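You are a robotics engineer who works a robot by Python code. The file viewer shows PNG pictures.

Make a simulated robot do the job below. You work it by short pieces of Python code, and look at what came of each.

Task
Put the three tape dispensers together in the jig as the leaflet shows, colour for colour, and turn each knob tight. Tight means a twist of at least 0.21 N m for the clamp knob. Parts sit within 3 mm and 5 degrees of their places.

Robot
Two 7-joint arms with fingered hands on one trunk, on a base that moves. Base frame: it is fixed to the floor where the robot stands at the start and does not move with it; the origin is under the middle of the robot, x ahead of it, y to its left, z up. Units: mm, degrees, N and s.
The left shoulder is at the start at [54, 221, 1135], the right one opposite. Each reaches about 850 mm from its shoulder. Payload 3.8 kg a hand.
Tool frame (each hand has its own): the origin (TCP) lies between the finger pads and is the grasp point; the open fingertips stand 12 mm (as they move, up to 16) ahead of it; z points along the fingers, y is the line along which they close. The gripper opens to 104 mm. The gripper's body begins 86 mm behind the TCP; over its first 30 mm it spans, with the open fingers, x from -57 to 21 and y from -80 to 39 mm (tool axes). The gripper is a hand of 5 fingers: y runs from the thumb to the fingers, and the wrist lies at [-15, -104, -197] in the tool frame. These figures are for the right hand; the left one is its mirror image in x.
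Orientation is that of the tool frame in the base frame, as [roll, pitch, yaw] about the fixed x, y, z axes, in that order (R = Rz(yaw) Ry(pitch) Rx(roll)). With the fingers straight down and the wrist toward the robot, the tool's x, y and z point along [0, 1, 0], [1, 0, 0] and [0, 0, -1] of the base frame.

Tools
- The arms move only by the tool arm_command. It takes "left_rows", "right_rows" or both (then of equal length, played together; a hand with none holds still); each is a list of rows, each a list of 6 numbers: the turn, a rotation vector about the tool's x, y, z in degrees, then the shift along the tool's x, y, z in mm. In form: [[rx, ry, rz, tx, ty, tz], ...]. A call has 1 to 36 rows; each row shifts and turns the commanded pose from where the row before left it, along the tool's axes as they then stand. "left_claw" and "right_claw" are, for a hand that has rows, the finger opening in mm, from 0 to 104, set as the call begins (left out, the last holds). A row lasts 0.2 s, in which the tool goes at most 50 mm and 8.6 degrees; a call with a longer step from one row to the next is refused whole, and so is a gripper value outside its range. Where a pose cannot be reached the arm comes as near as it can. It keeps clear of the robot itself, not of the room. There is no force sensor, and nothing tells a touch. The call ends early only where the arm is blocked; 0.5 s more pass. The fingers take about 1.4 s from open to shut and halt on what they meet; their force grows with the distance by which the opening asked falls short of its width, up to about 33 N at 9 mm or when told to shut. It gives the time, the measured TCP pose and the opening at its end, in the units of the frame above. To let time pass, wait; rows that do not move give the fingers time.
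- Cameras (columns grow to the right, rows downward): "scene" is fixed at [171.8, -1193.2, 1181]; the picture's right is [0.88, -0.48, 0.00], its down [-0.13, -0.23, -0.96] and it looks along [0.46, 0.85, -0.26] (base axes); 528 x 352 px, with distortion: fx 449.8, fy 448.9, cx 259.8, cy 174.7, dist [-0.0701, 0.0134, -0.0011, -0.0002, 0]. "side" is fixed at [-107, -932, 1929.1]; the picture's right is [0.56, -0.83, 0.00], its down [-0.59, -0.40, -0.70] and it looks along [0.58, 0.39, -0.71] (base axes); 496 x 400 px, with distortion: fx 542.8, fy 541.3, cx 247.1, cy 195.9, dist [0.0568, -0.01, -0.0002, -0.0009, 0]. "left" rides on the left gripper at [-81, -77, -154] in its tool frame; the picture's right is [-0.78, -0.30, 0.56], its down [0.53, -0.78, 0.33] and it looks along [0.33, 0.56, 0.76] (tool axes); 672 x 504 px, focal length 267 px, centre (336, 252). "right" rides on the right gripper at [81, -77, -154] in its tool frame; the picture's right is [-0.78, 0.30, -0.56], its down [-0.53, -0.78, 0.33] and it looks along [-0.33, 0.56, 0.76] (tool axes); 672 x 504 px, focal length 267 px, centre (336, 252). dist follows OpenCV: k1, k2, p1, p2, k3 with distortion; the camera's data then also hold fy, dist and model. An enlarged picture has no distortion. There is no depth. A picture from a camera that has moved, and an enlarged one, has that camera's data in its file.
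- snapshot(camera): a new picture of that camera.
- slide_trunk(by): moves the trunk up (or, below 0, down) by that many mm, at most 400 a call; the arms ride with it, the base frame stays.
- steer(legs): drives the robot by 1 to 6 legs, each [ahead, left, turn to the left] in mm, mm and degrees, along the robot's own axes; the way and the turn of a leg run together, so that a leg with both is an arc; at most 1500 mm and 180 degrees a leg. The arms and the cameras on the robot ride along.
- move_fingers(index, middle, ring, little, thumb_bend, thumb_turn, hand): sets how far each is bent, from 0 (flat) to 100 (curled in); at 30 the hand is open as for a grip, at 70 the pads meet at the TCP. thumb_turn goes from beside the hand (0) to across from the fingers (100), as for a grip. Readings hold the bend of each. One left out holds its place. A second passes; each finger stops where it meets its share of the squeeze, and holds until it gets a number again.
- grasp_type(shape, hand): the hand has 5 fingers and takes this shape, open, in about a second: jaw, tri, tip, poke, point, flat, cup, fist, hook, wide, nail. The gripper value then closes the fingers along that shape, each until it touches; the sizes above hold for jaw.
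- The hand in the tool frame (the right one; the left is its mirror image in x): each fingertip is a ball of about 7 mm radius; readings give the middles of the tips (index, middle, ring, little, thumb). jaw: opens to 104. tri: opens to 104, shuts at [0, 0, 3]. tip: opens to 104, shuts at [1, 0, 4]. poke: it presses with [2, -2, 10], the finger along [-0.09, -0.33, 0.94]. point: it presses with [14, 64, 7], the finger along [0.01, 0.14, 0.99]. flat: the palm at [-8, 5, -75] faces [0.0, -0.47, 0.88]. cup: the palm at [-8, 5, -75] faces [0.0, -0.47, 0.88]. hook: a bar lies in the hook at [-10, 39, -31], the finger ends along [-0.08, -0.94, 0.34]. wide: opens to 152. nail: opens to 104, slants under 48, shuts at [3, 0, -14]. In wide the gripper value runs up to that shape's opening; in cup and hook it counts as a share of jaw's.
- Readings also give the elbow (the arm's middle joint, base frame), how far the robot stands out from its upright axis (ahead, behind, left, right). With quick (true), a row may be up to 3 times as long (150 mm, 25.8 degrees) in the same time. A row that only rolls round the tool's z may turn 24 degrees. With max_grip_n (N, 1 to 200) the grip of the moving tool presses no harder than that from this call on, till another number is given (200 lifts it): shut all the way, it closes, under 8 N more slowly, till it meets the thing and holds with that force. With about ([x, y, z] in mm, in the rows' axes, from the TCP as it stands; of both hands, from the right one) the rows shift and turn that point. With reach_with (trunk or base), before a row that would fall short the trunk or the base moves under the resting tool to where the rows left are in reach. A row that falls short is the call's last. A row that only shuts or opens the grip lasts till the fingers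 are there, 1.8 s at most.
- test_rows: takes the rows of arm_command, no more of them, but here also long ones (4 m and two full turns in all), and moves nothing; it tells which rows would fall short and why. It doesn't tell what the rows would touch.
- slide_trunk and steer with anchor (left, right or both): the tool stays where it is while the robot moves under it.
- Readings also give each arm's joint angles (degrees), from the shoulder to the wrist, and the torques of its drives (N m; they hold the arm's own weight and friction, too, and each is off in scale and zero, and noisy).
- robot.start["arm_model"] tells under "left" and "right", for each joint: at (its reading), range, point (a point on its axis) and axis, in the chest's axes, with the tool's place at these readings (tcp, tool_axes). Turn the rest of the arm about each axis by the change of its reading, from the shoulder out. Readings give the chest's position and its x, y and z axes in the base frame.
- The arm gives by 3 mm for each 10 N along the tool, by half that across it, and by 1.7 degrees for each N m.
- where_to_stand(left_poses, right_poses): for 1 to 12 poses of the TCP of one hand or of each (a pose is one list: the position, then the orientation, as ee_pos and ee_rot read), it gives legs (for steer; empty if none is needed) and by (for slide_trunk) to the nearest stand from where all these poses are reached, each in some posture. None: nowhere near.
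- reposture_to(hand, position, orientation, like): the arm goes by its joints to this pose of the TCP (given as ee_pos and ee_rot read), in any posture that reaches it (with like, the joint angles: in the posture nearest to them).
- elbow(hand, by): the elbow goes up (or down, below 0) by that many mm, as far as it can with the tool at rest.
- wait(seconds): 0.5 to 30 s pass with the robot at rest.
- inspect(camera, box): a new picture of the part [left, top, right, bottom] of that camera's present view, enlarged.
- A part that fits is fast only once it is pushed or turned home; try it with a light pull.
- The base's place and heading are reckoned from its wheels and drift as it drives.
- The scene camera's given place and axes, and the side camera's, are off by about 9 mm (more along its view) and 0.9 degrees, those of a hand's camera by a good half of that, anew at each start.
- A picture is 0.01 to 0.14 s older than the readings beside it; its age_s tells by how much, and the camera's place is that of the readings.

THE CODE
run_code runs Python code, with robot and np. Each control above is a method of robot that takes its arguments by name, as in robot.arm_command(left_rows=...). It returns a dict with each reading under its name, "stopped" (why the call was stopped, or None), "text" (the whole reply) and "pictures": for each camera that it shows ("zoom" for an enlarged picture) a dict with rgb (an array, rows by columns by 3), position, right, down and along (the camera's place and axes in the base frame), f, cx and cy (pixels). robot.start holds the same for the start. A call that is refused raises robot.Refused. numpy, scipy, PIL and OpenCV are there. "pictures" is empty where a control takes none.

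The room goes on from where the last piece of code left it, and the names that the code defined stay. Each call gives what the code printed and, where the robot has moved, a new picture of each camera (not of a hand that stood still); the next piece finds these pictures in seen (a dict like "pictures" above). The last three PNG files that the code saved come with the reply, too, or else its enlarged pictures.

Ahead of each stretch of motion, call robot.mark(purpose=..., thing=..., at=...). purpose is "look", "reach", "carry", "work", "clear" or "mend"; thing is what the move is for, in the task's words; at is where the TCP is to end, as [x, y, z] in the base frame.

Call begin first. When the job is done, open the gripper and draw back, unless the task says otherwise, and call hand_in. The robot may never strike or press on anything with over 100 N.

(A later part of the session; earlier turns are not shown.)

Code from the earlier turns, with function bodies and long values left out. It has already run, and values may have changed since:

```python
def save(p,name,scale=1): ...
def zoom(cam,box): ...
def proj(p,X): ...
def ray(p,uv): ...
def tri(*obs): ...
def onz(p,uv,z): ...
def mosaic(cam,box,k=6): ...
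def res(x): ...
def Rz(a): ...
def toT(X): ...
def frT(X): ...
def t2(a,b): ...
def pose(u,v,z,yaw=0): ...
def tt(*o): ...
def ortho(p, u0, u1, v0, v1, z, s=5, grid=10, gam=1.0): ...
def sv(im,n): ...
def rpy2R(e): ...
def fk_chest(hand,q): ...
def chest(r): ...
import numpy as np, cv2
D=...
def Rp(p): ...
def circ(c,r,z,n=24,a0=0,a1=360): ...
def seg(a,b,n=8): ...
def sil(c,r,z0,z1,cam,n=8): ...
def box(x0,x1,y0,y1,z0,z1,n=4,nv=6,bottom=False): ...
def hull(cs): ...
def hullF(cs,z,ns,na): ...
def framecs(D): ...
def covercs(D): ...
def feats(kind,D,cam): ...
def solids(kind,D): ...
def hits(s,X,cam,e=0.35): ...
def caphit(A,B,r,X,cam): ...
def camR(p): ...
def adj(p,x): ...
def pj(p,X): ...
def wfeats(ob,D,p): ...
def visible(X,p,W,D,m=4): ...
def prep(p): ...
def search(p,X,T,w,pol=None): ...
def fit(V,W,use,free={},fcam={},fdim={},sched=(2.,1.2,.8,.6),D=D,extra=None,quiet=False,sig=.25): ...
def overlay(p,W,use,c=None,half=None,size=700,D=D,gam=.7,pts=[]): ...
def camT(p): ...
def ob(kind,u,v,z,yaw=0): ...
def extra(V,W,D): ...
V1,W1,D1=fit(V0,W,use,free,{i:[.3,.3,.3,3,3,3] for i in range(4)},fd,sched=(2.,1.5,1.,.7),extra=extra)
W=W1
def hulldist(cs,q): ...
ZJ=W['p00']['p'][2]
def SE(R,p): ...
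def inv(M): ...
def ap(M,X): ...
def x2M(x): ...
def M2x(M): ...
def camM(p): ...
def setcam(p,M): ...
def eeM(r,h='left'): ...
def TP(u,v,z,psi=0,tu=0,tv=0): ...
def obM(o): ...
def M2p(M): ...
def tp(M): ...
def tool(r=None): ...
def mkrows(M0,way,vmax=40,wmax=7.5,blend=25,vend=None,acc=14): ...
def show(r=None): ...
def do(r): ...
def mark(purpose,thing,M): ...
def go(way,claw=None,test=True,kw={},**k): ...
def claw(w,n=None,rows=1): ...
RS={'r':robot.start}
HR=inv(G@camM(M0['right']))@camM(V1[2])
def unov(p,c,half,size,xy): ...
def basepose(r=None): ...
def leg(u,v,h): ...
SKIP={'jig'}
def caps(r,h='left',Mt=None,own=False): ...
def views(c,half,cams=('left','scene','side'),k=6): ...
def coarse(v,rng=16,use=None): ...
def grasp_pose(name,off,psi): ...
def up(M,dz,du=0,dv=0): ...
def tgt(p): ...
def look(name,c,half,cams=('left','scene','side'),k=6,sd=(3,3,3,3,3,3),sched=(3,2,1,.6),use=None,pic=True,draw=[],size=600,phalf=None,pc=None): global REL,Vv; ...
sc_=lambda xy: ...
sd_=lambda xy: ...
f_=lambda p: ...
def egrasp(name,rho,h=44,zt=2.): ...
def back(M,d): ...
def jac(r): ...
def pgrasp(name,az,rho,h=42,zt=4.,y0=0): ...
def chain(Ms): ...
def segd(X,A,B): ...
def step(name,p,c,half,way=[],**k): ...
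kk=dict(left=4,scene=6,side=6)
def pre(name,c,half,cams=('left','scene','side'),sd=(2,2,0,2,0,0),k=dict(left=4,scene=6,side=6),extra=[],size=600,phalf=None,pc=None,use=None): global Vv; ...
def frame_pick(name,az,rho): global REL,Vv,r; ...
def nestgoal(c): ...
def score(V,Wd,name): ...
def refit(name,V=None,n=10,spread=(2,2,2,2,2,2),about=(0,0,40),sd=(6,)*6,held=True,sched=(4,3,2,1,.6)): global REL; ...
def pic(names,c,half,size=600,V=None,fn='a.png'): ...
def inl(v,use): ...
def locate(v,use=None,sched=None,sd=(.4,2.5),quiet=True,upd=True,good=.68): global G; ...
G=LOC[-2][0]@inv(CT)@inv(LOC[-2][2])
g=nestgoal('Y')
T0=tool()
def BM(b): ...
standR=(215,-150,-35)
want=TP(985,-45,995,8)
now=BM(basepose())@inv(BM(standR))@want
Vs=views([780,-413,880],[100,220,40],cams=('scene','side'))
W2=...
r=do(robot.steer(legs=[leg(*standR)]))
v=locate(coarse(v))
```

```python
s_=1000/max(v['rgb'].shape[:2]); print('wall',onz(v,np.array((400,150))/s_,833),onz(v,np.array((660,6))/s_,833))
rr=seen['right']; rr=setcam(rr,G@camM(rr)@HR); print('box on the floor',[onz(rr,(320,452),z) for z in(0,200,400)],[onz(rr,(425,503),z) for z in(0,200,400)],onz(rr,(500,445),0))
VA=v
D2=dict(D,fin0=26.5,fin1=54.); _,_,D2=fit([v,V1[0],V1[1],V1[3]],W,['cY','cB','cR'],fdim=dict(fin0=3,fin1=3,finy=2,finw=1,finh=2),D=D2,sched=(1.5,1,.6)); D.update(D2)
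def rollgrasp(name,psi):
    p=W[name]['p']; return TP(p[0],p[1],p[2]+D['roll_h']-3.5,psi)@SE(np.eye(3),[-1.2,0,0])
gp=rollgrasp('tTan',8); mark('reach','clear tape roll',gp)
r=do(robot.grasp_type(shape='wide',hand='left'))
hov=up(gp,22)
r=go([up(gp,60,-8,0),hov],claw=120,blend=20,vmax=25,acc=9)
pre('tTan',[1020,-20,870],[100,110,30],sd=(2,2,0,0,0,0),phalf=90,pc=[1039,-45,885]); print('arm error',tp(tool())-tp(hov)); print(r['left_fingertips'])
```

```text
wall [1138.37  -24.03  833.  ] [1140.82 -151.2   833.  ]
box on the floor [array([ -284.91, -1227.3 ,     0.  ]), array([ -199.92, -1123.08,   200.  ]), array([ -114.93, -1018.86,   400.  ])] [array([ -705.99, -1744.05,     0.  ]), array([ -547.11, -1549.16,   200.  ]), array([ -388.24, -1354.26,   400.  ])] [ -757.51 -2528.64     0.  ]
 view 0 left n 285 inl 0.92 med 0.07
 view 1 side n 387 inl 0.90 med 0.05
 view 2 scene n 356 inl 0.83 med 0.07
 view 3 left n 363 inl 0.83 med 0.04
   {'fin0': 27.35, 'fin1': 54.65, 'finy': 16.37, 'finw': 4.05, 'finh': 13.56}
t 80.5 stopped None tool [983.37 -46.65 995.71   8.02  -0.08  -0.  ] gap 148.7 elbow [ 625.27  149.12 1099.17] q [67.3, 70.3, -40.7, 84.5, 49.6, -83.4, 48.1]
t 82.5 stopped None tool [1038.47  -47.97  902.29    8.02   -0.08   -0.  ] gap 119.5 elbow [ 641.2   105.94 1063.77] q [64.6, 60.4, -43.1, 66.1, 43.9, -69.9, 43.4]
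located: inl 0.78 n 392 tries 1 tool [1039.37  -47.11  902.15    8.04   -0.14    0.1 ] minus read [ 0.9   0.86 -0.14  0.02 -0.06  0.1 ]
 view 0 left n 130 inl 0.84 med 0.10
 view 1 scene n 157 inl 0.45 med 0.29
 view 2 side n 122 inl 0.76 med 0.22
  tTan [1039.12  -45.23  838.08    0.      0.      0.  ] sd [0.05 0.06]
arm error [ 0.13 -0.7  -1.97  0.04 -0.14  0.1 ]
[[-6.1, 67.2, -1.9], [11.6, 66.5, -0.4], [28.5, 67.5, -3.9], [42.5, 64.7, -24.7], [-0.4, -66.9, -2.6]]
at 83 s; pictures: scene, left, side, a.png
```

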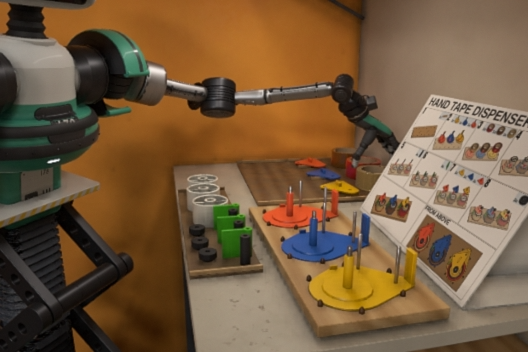

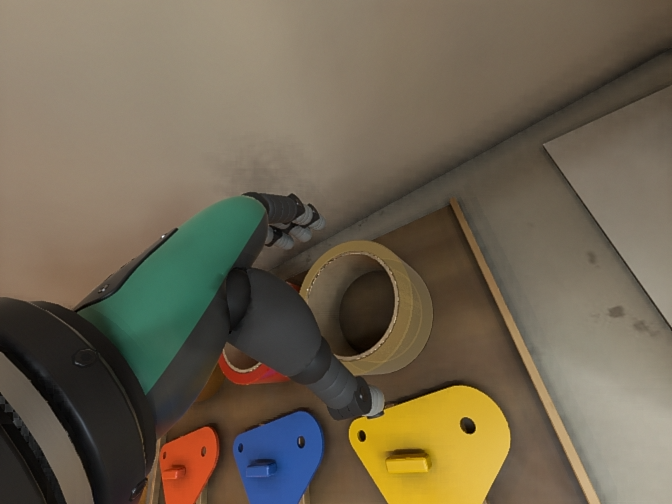

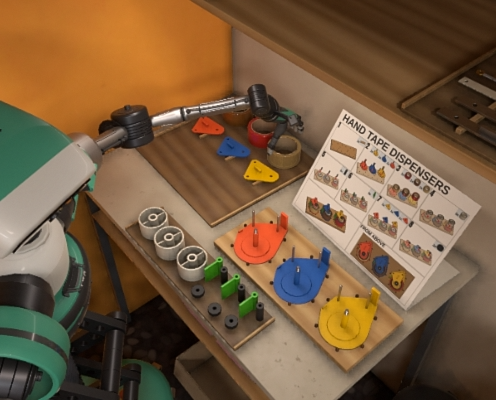

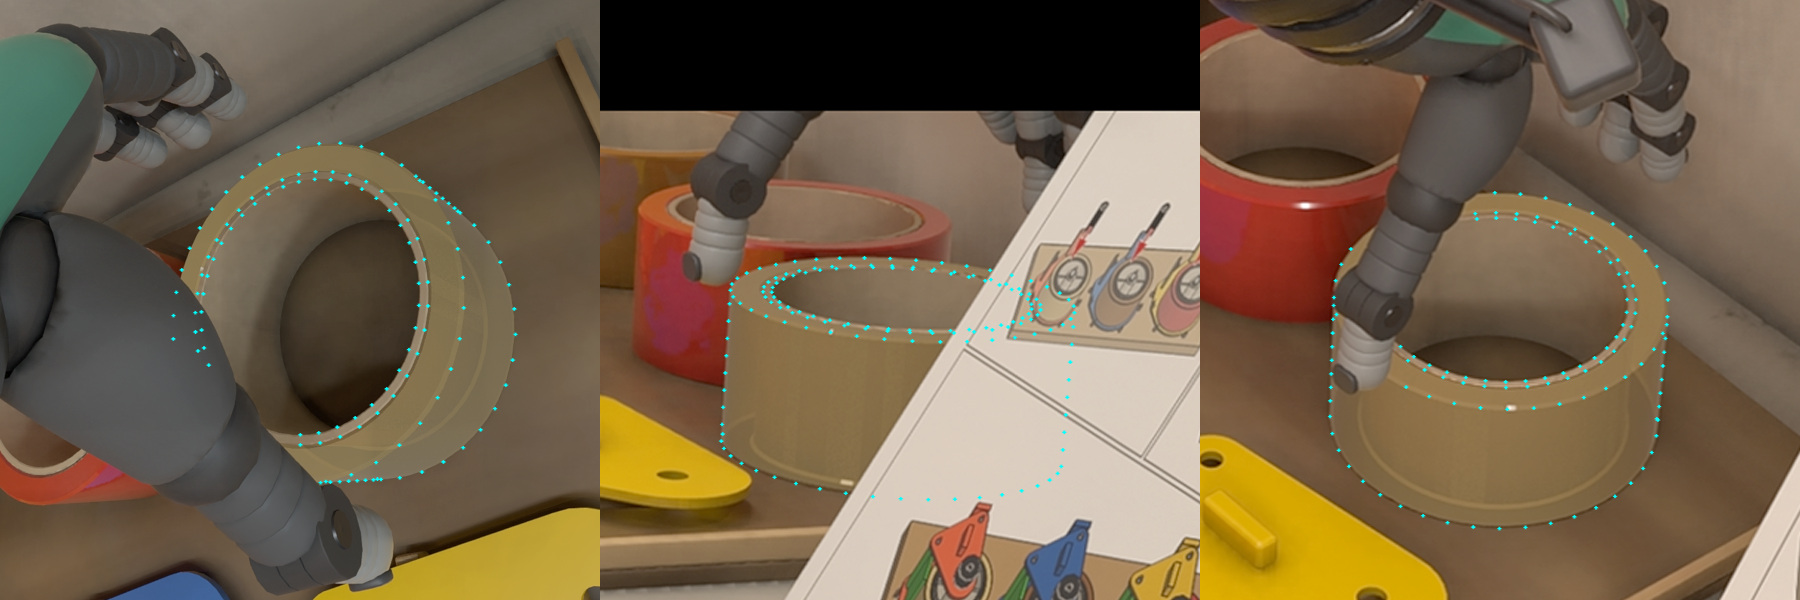

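```python
def rollgrasp(name,psi):
    p=W[name]['p']; return TP(p[0],p[1],p[2]+D['roll_h']-4.5,psi)@SE(np.eye(3),[-1.2,0,0])
gp=rollgrasp('tTan',8)
r=go([gp],vmax=10,acc=7); print(r['left_joint torques'])
r=claw(90,n=25); print(r['left_fingertips'],r['left_bend'],r['left_joint torques'])
REL=inv(tool())@obM(W['tTan'])
r=go([up(tool(),14)],vmax=7,acc=4); print(r['left_fingertips'],r['left_joint torques'])
look('tTan',[1020,-20,880],[100,110,35],k=kk,sd=(5,5,5,0,5,5),sched=(4,3,2,1,.6),pc=[1039,-45,885],phalf=90)
```

```text
t 83.8 stopped None tool [1039.47  -44.17  882.15    8.04   -0.14    0.1 ] gap 119.6 elbow [ 642.84  104.69 1059.36] q [62.6, 59.9, -43.2, 65.0, 43.6, -67.3, 44.0]
[13.04, 6.39, 7.3, 2.05, -0.59, 0.57, -0.16]
t 85.3 stopped None tool [1041.28  -45.43  882.25    8.14    0.2    -0.16] gap 96.4 elbow [ 642.84  104.69 1059.36] q [62.8, 59.8, -43.3, 65.1, 43.2, -67.4, 44.1]
[[-5.8, 57.4, 3.4], [11.3, 53.3, 3.4], [27.2, 49.0, -0.4], [43.0, 49.3, -15.3], [-0.5, -55.1, 2.4]] [31.0, 34.0, 38.0, 39.0, 33.0, 97.0] [11.64, 5.9, 6.32, 2.32, -0.37, 0.03, -0.15]
t 86.5 stopped None tool [1040.71  -44.86  896.25    8.04    0.17    0.04] gap 96.4 elbow [ 647.1   104.34 1065.26] q [64.0, 60.0, -42.8, 65.5, 43.3, -69.2, 43.3]
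[[-5.8, 57.4, 3.4], [11.3, 53.3, 3.4], [27.2, 49.0, -0.4], [41.7, 49.3, -14.7], [-0.5, -55.1, 2.4]] [14.06, 6.35, 7.79, 2.52, -0.64, 0.64, -0.14]
located: inl 0.75 n 325 tries 1 tool [1040.93  -45.46  895.95    8.02    0.21    0.1 ] minus read [ 0.22 -0.6  -0.3  -0.02  0.03  0.06]
 view 0 left n 105 inl 0.77 med 0.13
 view 1 scene n 131 inl 0.44 med 0.29
 view 2 side n 114 inl 0.64 med 0.23
  tTan [1040.84  -42.62  850.98   -0.12    2.76    0.73] sd [0.12 0.12 0.1  0.12 0.12]
moved in hand [ 2.76  0.47  0.01  2.27  2.64 -0.81]
at 86 s; pictures: scene, left, side, a.png
```

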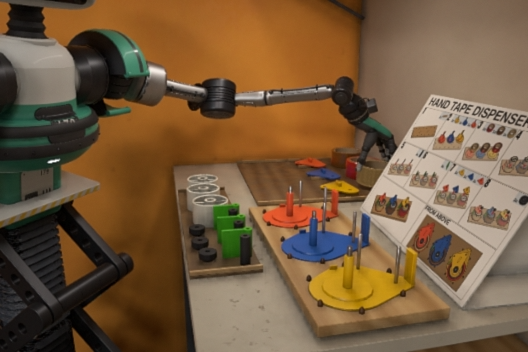

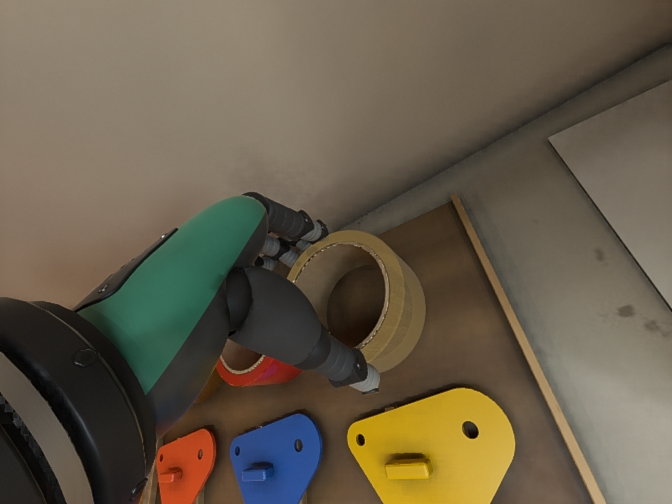

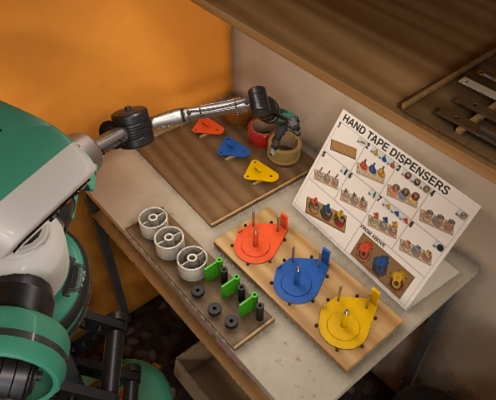

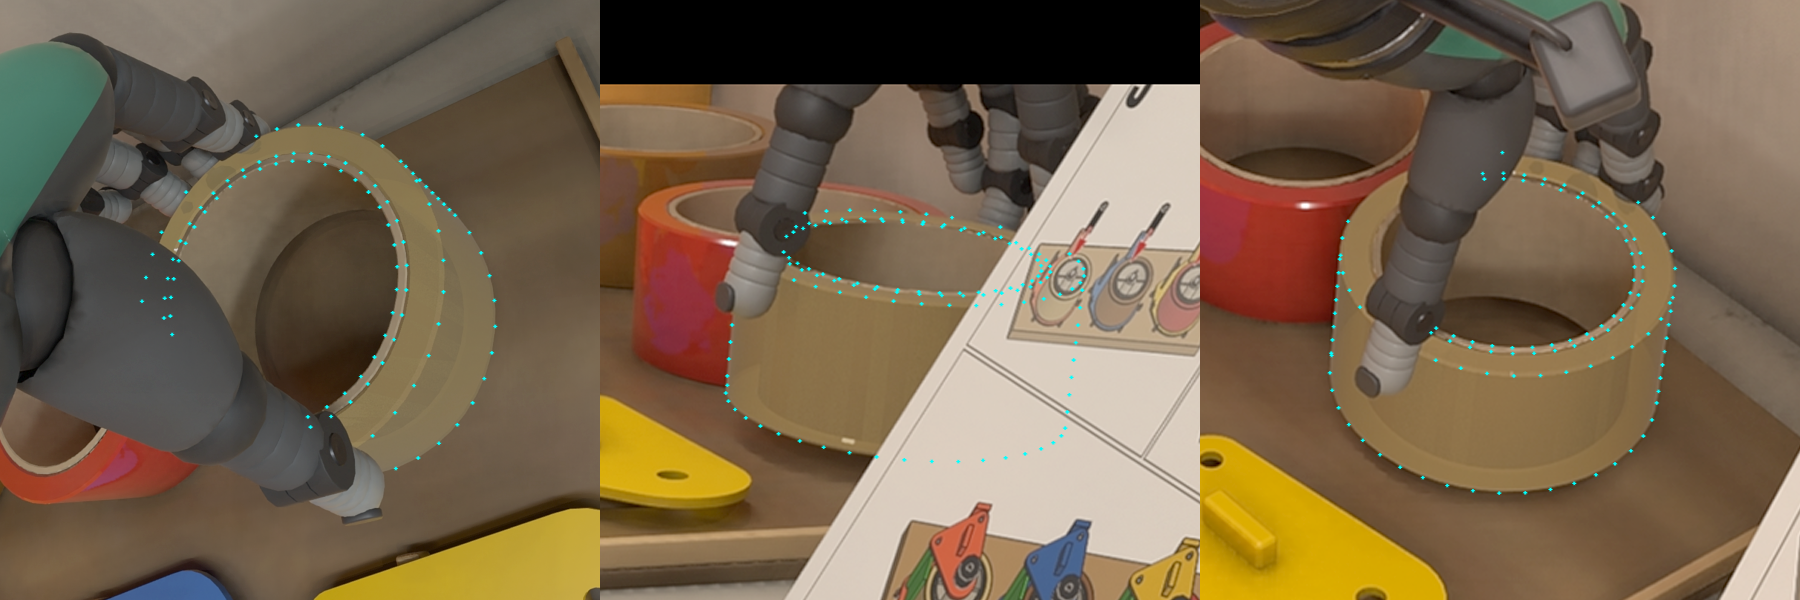

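```python
def seatgoal(name,fr,local,psi=None,yaw=None):
    p=ap(obM(W[fr]),local)
    if yaw is None: yaw=W[name]['p'][3]+psi-tp(tool())[3]
    return np.array([*p,yaw,0,0])
g=seatgoal('tTan','fR',[0,0,D['plate']],psi=-62); T0=tool(); T1=tgt(g); mark('carry','clear tape roll',T1)
sdr=(5,5,5,0,5,5)
r=step('tTan',g+[0,0,16,0,0,0],[750,-280,895],[90,100,35],way=[up(T0,55,-15,0),TP(880,-120,992,-22),up(T1,92,8,8),up(T1,60)],vmax=36,acc=9,blend=25,k=kk,sd=sdr,sched=(4,3,2,1,.6),pc=[741,-263,895],phalf=85)
```

```text
t 90.7 stopped None tool [ 739.24 -262.65  916.91  -61.96   -1.7     2.  ] gap 96.3 elbow [ 620.71  155.19 1065.02] q [51.0, 69.9, -42.2, 120.6, 69.2, -62.4, 18.8]
located: inl 0.85 n 387 tries 1 tool [ 739.05 -262.71  917.44  -61.94   -1.78    1.97] minus read [-0.2  -0.06  0.53  0.03 -0.08 -0.03]
 view 0 left n 103 inl 0.82 med 0.07
 view 1 scene n 114 inl 0.74 med 0.18
 view 2 side n 111 inl 0.74 med 0.18
  tTan [ 741.42 -261.95  871.62  -70.07    0.98   -2.24] sd [0.1  0.1  0.07 0.11 0.11]
moved in hand [ 2.34  0.53 -0.01 -0.68  1.74 -0.76]
arm: asked [-300.32 -217.47   20.84  -70.02   -1.67    2.09] error [-1.56  0.22  0.65  0.06 -0.32 -0.22]
part error [ 0.02  1.2  -0.11  0.07  0.98 -2.24]
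torques [10.32, 4.82, 9.18, 1.27, -0.19, 0.74, -0.07]
at 91 s; pictures: scene, left, side, a.png
```

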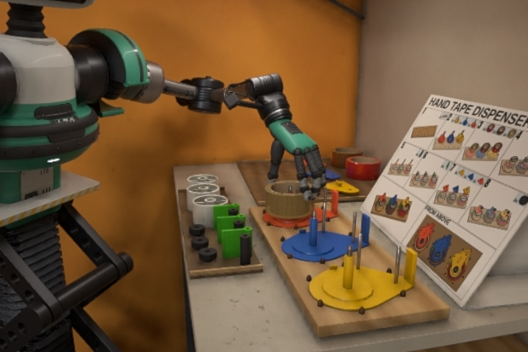

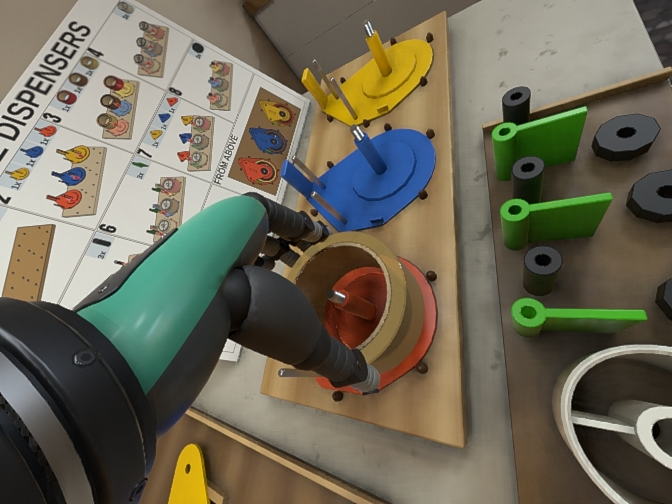

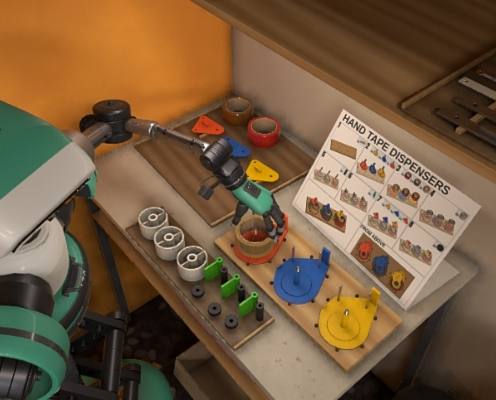

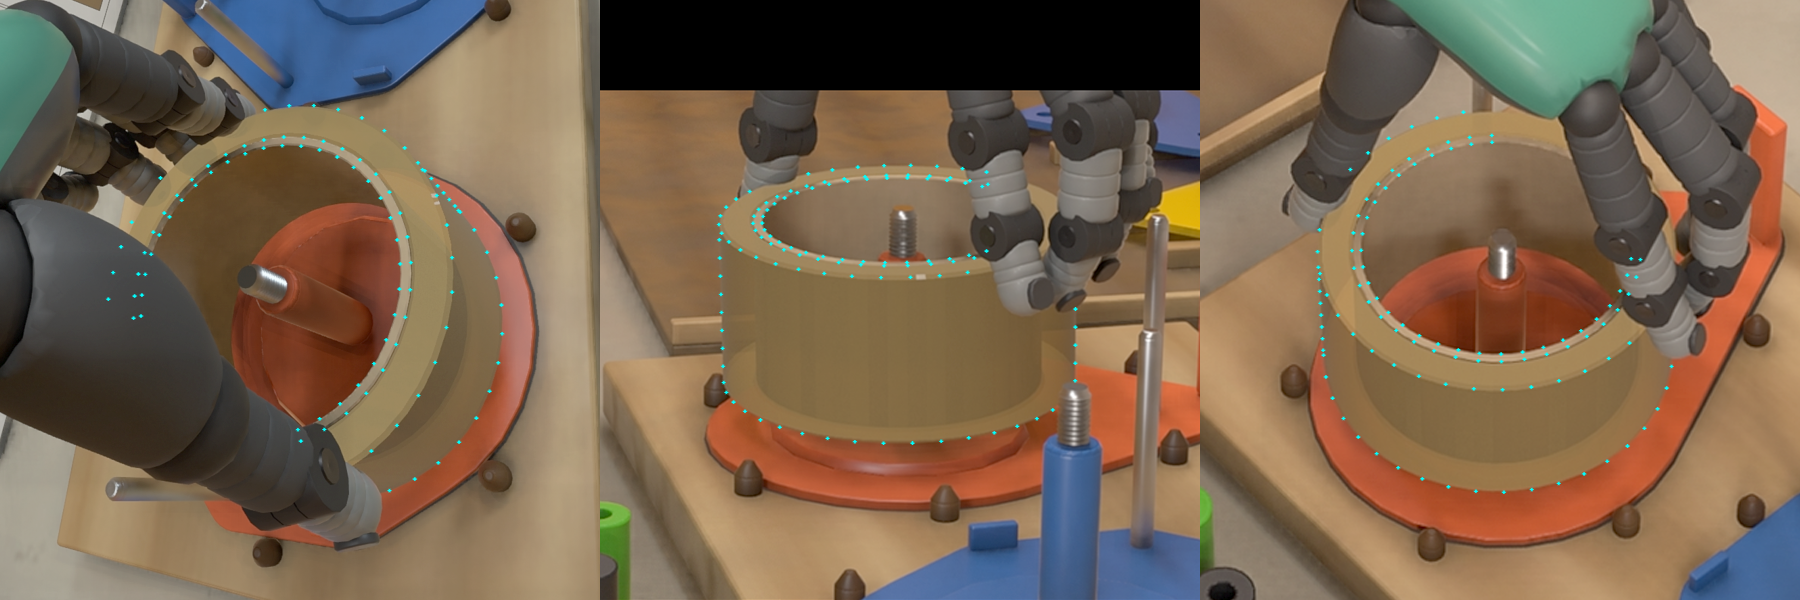

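```python
r=step('tTan',g+[0,0,-0.3,0,0,0],[750,-280,885],[90,100,35],way=[tgt(g+[0,0,7,0,0,0])],vmax=8,acc=6,blend=3,k=kk,sd=sdr,pc=[741,-263,885],phalf=85)
```

```text
t 91.7 stopped None tool [ 740.41 -263.9   902.74  -62.03   -2.81    3.91] gap 96.1 elbow [ 613.41  158.86 1071.09] q [51.6, 70.6, -45.1, 118.8, 71.2, -58.8, 17.8]
located: inl 0.83 n 350 tries 1 tool [ 740.23 -263.12  902.26  -61.99   -2.69    4.12] minus read [-0.18  0.78 -0.48  0.03  0.12  0.2 ]
 view 0 left n 103 inl 0.79 med 0.09
 view 1 scene n 104 inl 0.79 med 0.17
 view 2 side n 114 inl 0.76 med 0.19
  tTan [ 741.08 -262.94  856.32  -70.14    0.31   -0.22] sd [0.11 0.1  0.08 0.11 0.12]
moved in hand [ 0.2   0.19 -0.   -0.07  0.23 -0.06]
arm: asked [  1.78  -0.42 -16.12  -0.05  -0.97   2.24] error [-0.59  0.01  0.94 -0.    0.07 -0.09]
part error [-0.33  0.21  0.89 -0.    0.31 -0.22]
torques [7.79, 5.65, 7.86, 1.19, -0.19, 0.43, -0.16]
at 92 s; pictures: scene, left, side, a.png
```

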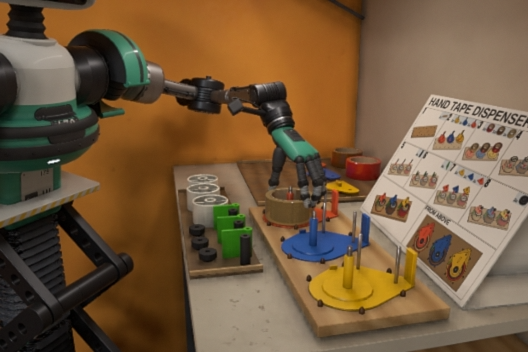

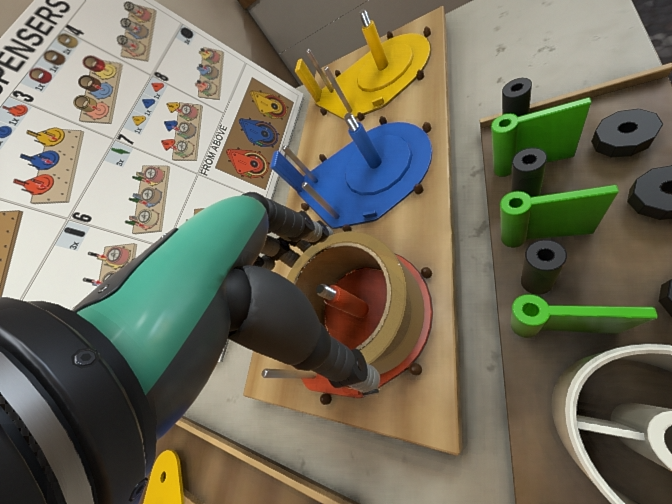

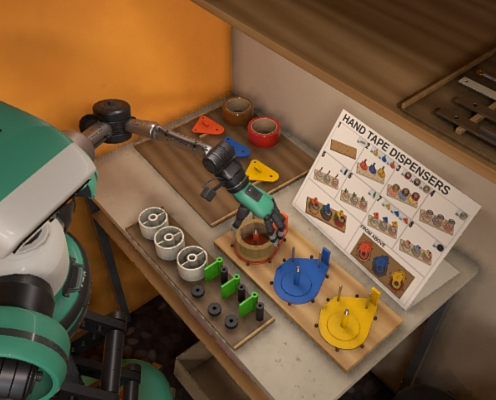

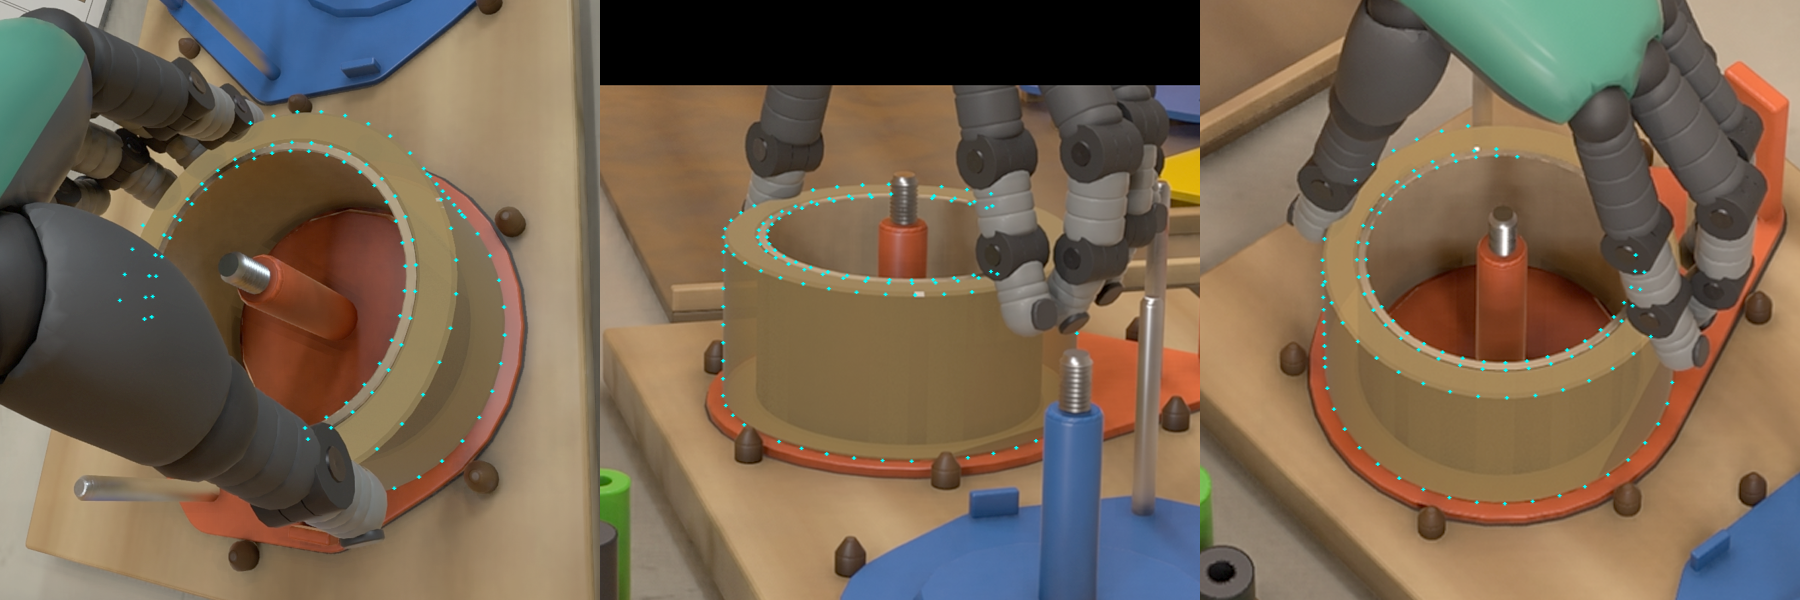

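```python
T0=tool(); mark('clear','clear tape roll',up(T0,45))
r=claw(116)
gp=rollgrasp('tBrown',36); hov=up(gp,22); mark('reach','brown tape roll',gp)
way=[up(T0,55),TP(860,-130,965,-25),TP(960,60,960,15),up(gp,55,-14,-10),hov]
r=go(way,blend=22,vmax=42,acc=10)
pre('tBrown',[1030,150,870],[100,120,30],sd=(2,2,0,0,0,0),phalf=90,pc=[1060,198,885]); print('arm error',tp(tool())-tp(hov)); print(ap(tool(),r['left_fingertips']))
```

```text
t 96.9 stopped None tool [ 740.03 -262.44  900.26  -61.9    -2.56    4.29] gap 111.5 elbow [ 613.65  159.23 1071.96] q [51.5, 70.7, -45.2, 118.8, 71.1, -58.8, 17.8]
t 101.5 stopped None tool [1063.41  195.88  902.94   35.87    0.13    0.31] gap 111.5 elbow [ 644.88  120.97 1090.99] q [70.3, 64.4, -39.3, 36.0, 39.9, -64.9, 40.6]
located: inl 0.85 n 296 tries 1 tool [1064.54  195.23  903.44   35.93   -0.      0.19] minus read [ 1.13 -0.65  0.49  0.05 -0.13 -0.11]
 view 0 left n 128 inl 0.76 med 0.11
 view 1 scene n 121 inl 0.55 med 0.32
 view 2 side n 129 inl 0.72 med 0.16
  tBrown [1060.55  198.5   838.09    0.      0.      0.  ] sd [0.06 0.06]
arm error [ 3.28 -2.28  0.31 -0.07 -0.    0.19]
[[1118.71  226.83  902.65]
 [1110.22  242.29  902.28]
 [1100.91  254.8   905.61]
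 [1090.29  267.18  926.25]
 [1010.9   156.61  903.42]]
at 102 s; pictures: scene, left, side, a.png
```

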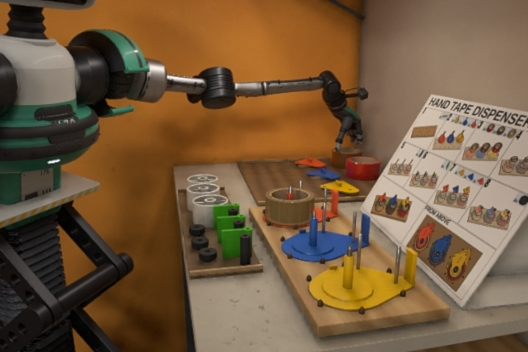

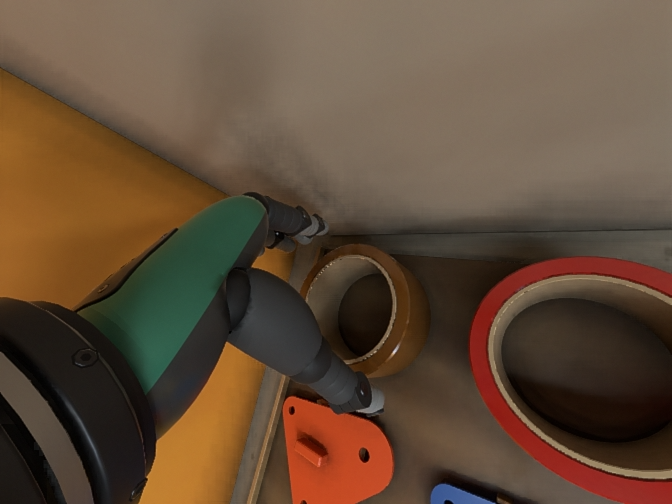

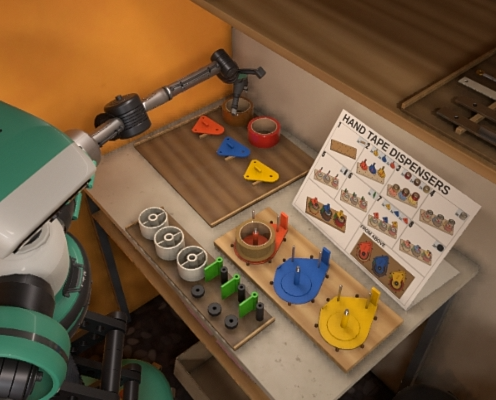

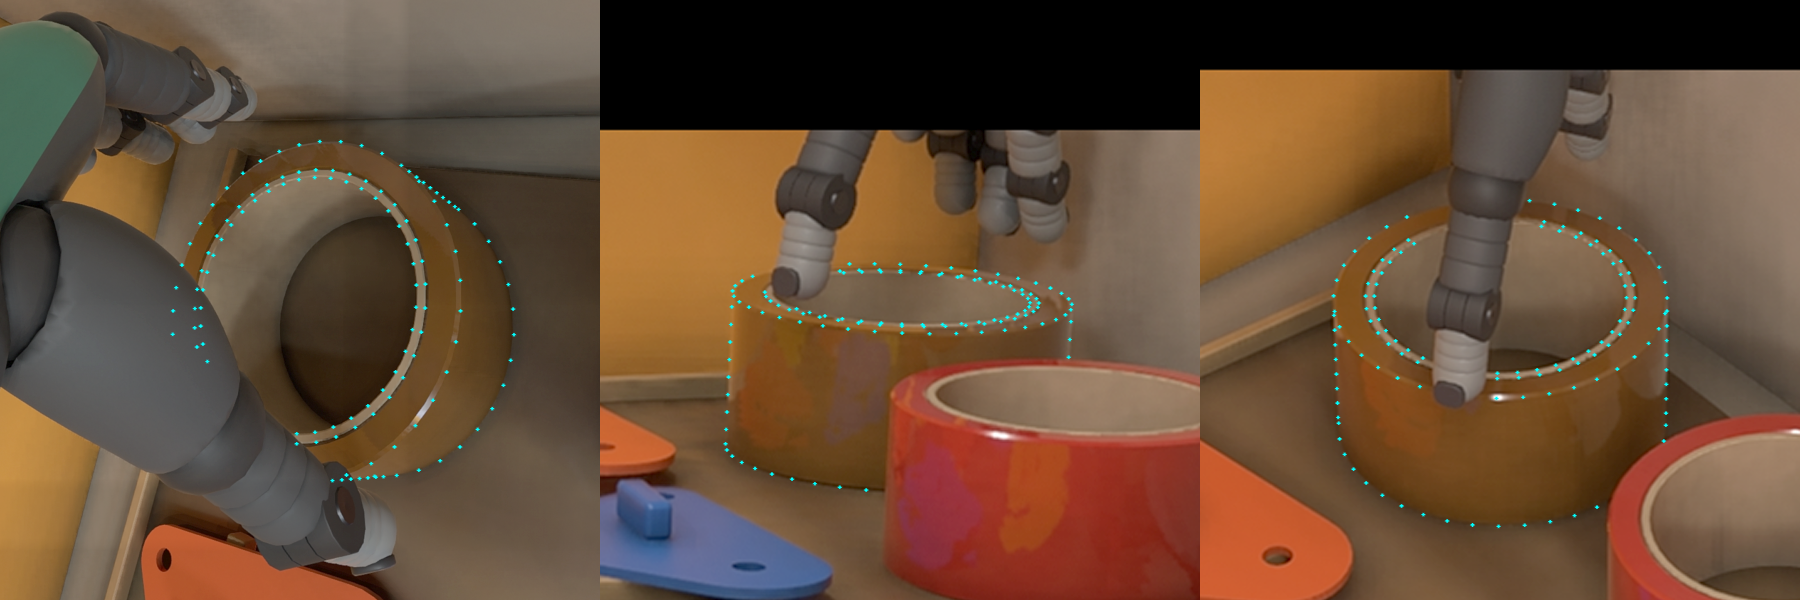

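```python
def rollpick(name,psi):
    global REL,r
    gp=rollgrasp(name,psi)
    r=go([up(gp,12),gp],vmax=10,acc=7,blend=4)
    r=claw(91,n=22); print(r['left_fingertips'],r['left_bend'])
    REL=inv(tool())@obM(W[name])
    r=go([up(tool(),14)],vmax=7,acc=4)
    c=W[name]['p'][:3]
    look(name,c+[-25,0,40],[100,120,35],k=kk,sd=(5,5,5,0,5,5),sched=(4,3,2,1,.6),pc=c+[0,0,45],phalf=90)
rollpick('tBrown',36)
```

```text
t 102.8 stopped None tool [1063.98  198.8   881.53   35.93    0.06    0.11] gap 111.5 elbow [ 640.99  123.68 1083.24] q [67.3, 64.2, -38.9, 35.4, 40.8, -62.3, 41.4]
t 104.1 stopped None tool [1062.85  198.06  882.74   35.93   -0.06    0.27] gap 93.7 elbow [ 642.92  122.78 1083.13] q [67.7, 64.0, -38.9, 35.1, 40.8, -62.6, 41.1]
[[-5.7, 52.4, 3.4], [11.0, 51.9, 3.9], [28.3, 47.5, -0.4], [42.9, 47.2, -14.9], [0.5, -56.7, 2.0]] [35.0, 35.0, 39.0, 41.0, 32.0, 98.0]
t 105.4 stopped None tool [1062.12  198.18  895.24   35.93   -0.24    0.02] gap 98.2 elbow [ 639.78  129.79 1086.23] q [66.9, 65.8, -38.2, 38.3, 41.3, -64.2, 41.8]
located: inl 0.93 n 144 tries 1 tool [1061.31  198.78  895.45   35.92   -0.15   -0.07] minus read [-0.81  0.6   0.21 -0.01  0.09 -0.09]
 view 0 left n 103 inl 0.83 med 0.09
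 view 1 scene n 114 inl 0.52 med 0.30
 view 2 side n 129 inl 0.73 med 0.18
  tBrown [1061.49  200.35  850.48   -0.01   -0.36   -2.06] sd [0.11 0.13 0.09 0.11 0.12]
moved in hand [-0.27 -1.71 -0.    2.2   1.2  -0.32]
at 105 s; pictures: scene, left, side, a.png
```

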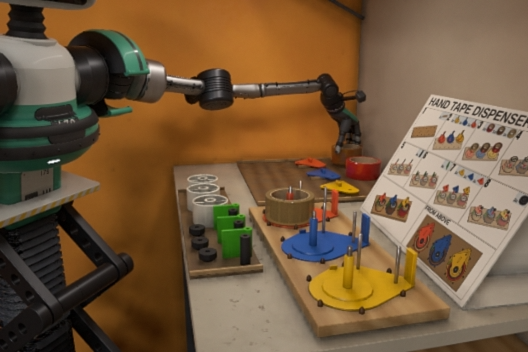

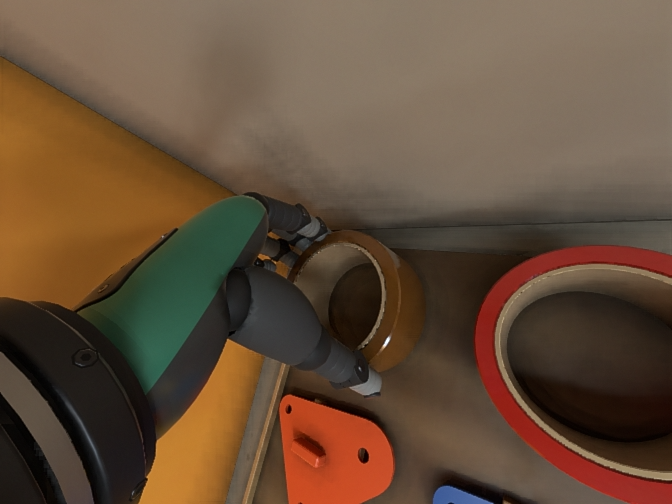

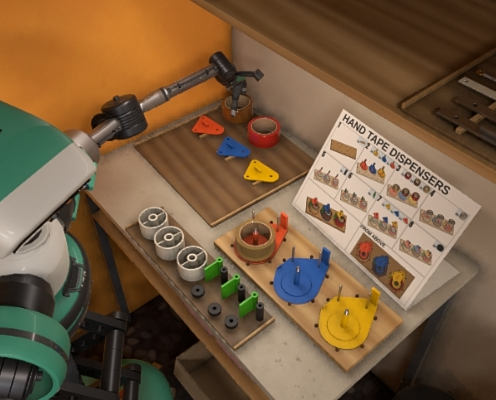

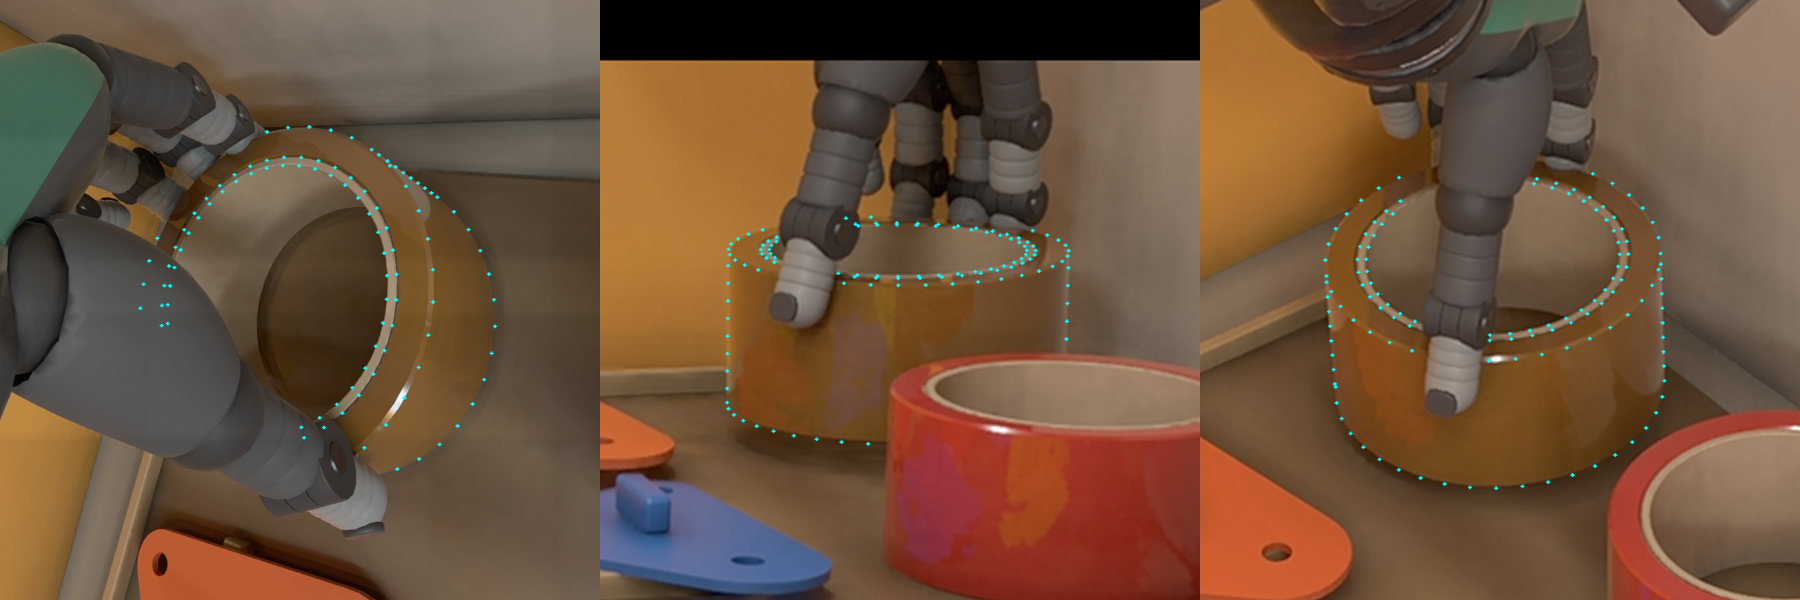

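```python
g=seatgoal('tBrown','fB',[0,0,D['plate']],psi=-64); T0=tool(); T1=tgt(g); mark('carry','brown tape roll',T1)
r=step('tBrown',g+[0,0,16,0,0,0],[750,-420,895],[90,110,35],way=[up(T0,62,-18,-10),TP(950,50,975,10),TP(835,-170,994,-30),up(T1,92,8,12),up(T1,60)],vmax=42,acc=10,blend=25,k=kk,sd=sdr,sched=(5,4,3,2,1,.6),pc=[741,-414,895],phalf=85)
```

```text
t 110.7 stopped None tool [ 740.33 -417.81  915.05  -63.96    2.24   -0.65] gap 89.3 elbow [ 653.54   -9.71 1024.8 ] q [67.4, 36.1, -54.1, 98.5, 52.6, -75.6, 20.8]
located: inl 0.80 n 458 tries 1 tool [ 738.79 -417.7   915.25  -63.94    2.05   -0.56] minus read [-1.53  0.11  0.2   0.02 -0.19  0.09]
 view 0 left n 101 inl 0.27 med 0.24
 view 1 scene n 111 inl 0.21 med 0.26
 view 2 side n 100 inl 0.30 med 0.37
  tBrown [ 745.25 -414.47  867.91  -99.87   -1.09   -0.61] sd [0.21 0.21 0.17 0.26 0.22]
moved in hand [ 0.8  -1.1   0.   -2.74  3.97 -2.41]
arm: asked [-322.67 -613.64   21.23  -99.92    2.07   -0.48] error [ 0.15 -2.84 -1.42  0.06  0.14 -0.  ]
part error [ 4.54 -0.7  -3.83  0.06 -1.09 -0.61]
torques [13.98, 0.3, 7.78, 2.38, -0.23, 0.62, -0.17]
at 111 s; pictures: scene, left, side, a.png
```

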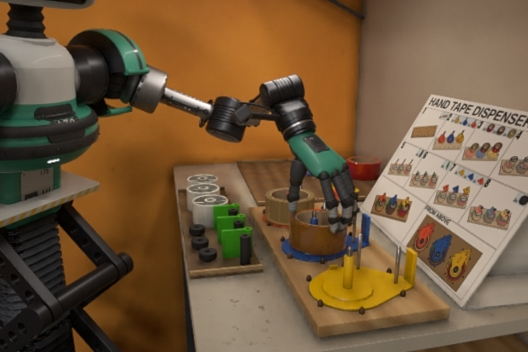

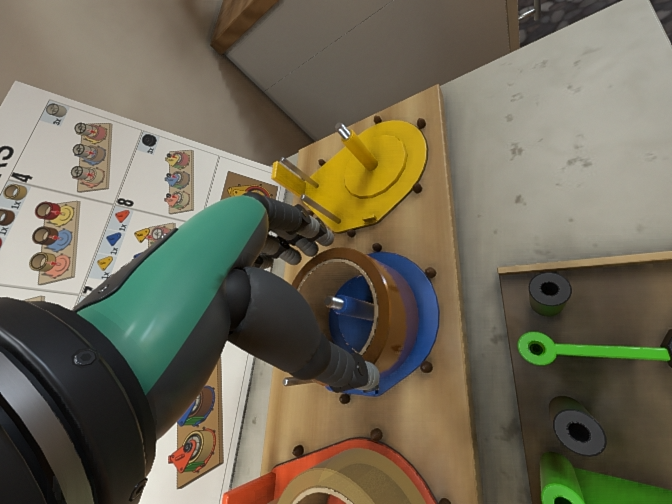

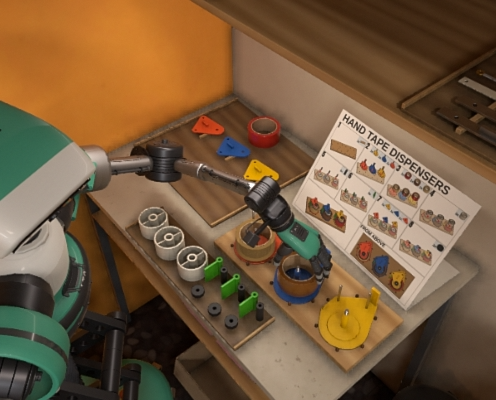

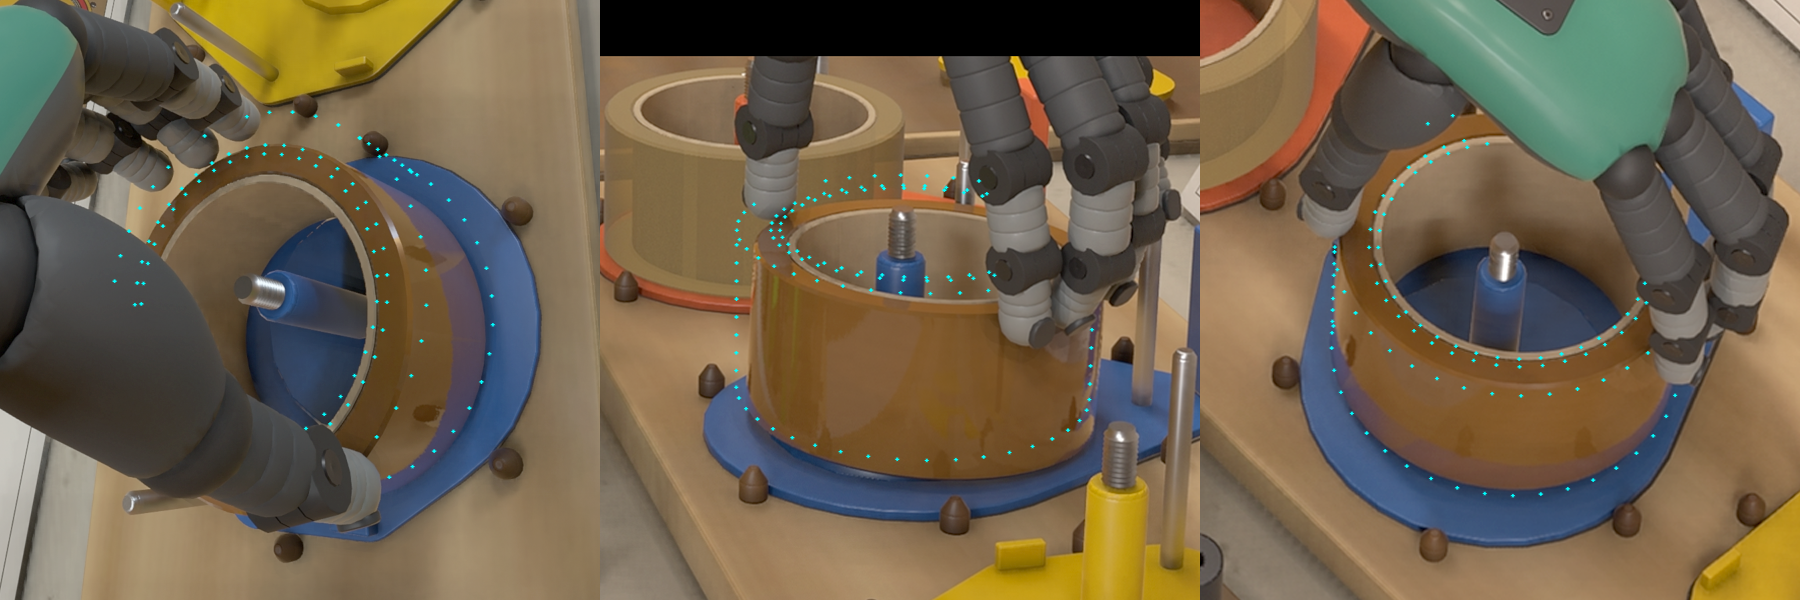

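```python
Vv=views([750,-410,885],[90,100,35],k=kk); Vv[0]=locate(Vv[0],use=[n for n in W if n not in SKIP and n!='tBrown'])
W['tBrown']['p']=np.array([749,-408,858,0,-1,1.5])
refit('tBrown',n=10,spread=(3,3,1.5,0,2,2),about=(0,0,0),sd=(6,6,6,0,6,6),held=False)
_,W2,_=fit(Vv,W,['fB'],{'fB':[2,2,0,2,0,0]}); W['fB']=W2['fB']
pic(['tBrown','fB'],[745,-410,885],85)
print(RS['r']['left_fingertips'],ap(inv(obM(W['tBrown']))@tool(),RS['r']['left_fingertips']))
```

```text
located: inl 0.78 n 409 tries 1 tool [ 738.81 -417.84  915.21  -63.91    2.15   -0.6 ] minus read [ 0.02 -0.14 -0.03  0.04  0.1  -0.04]
refit tBrown [ 749.8  -409.33  858.61    0.04   -1.05    1.79] score 0.64
 view 0 left n 80 inl 0.76 med 0.18
 view 1 scene n 108 inl 0.84 med 0.11
 view 2 side n 66 inl 0.67 med 0.23
  fB [ 741.11 -413.62  853.21    0.8     0.      0.  ] sd [0.07 0.07 0.14]
[[-5.5, 51.7, 3.8], [11.2, 52.6, 4.1], [26.9, 53.0, 0.2], [43.2, 53.0, -16.8], [-0.3, -53.5, 2.8]] [[  5.24 -58.12  50.28]
 [ 20.62 -51.6   50.99]
 [ 34.72 -45.3   55.84]
 [ 48.63 -39.11  73.81]
 [-36.47  38.49  54.96]]
at 111 s; pictures: a.png
```

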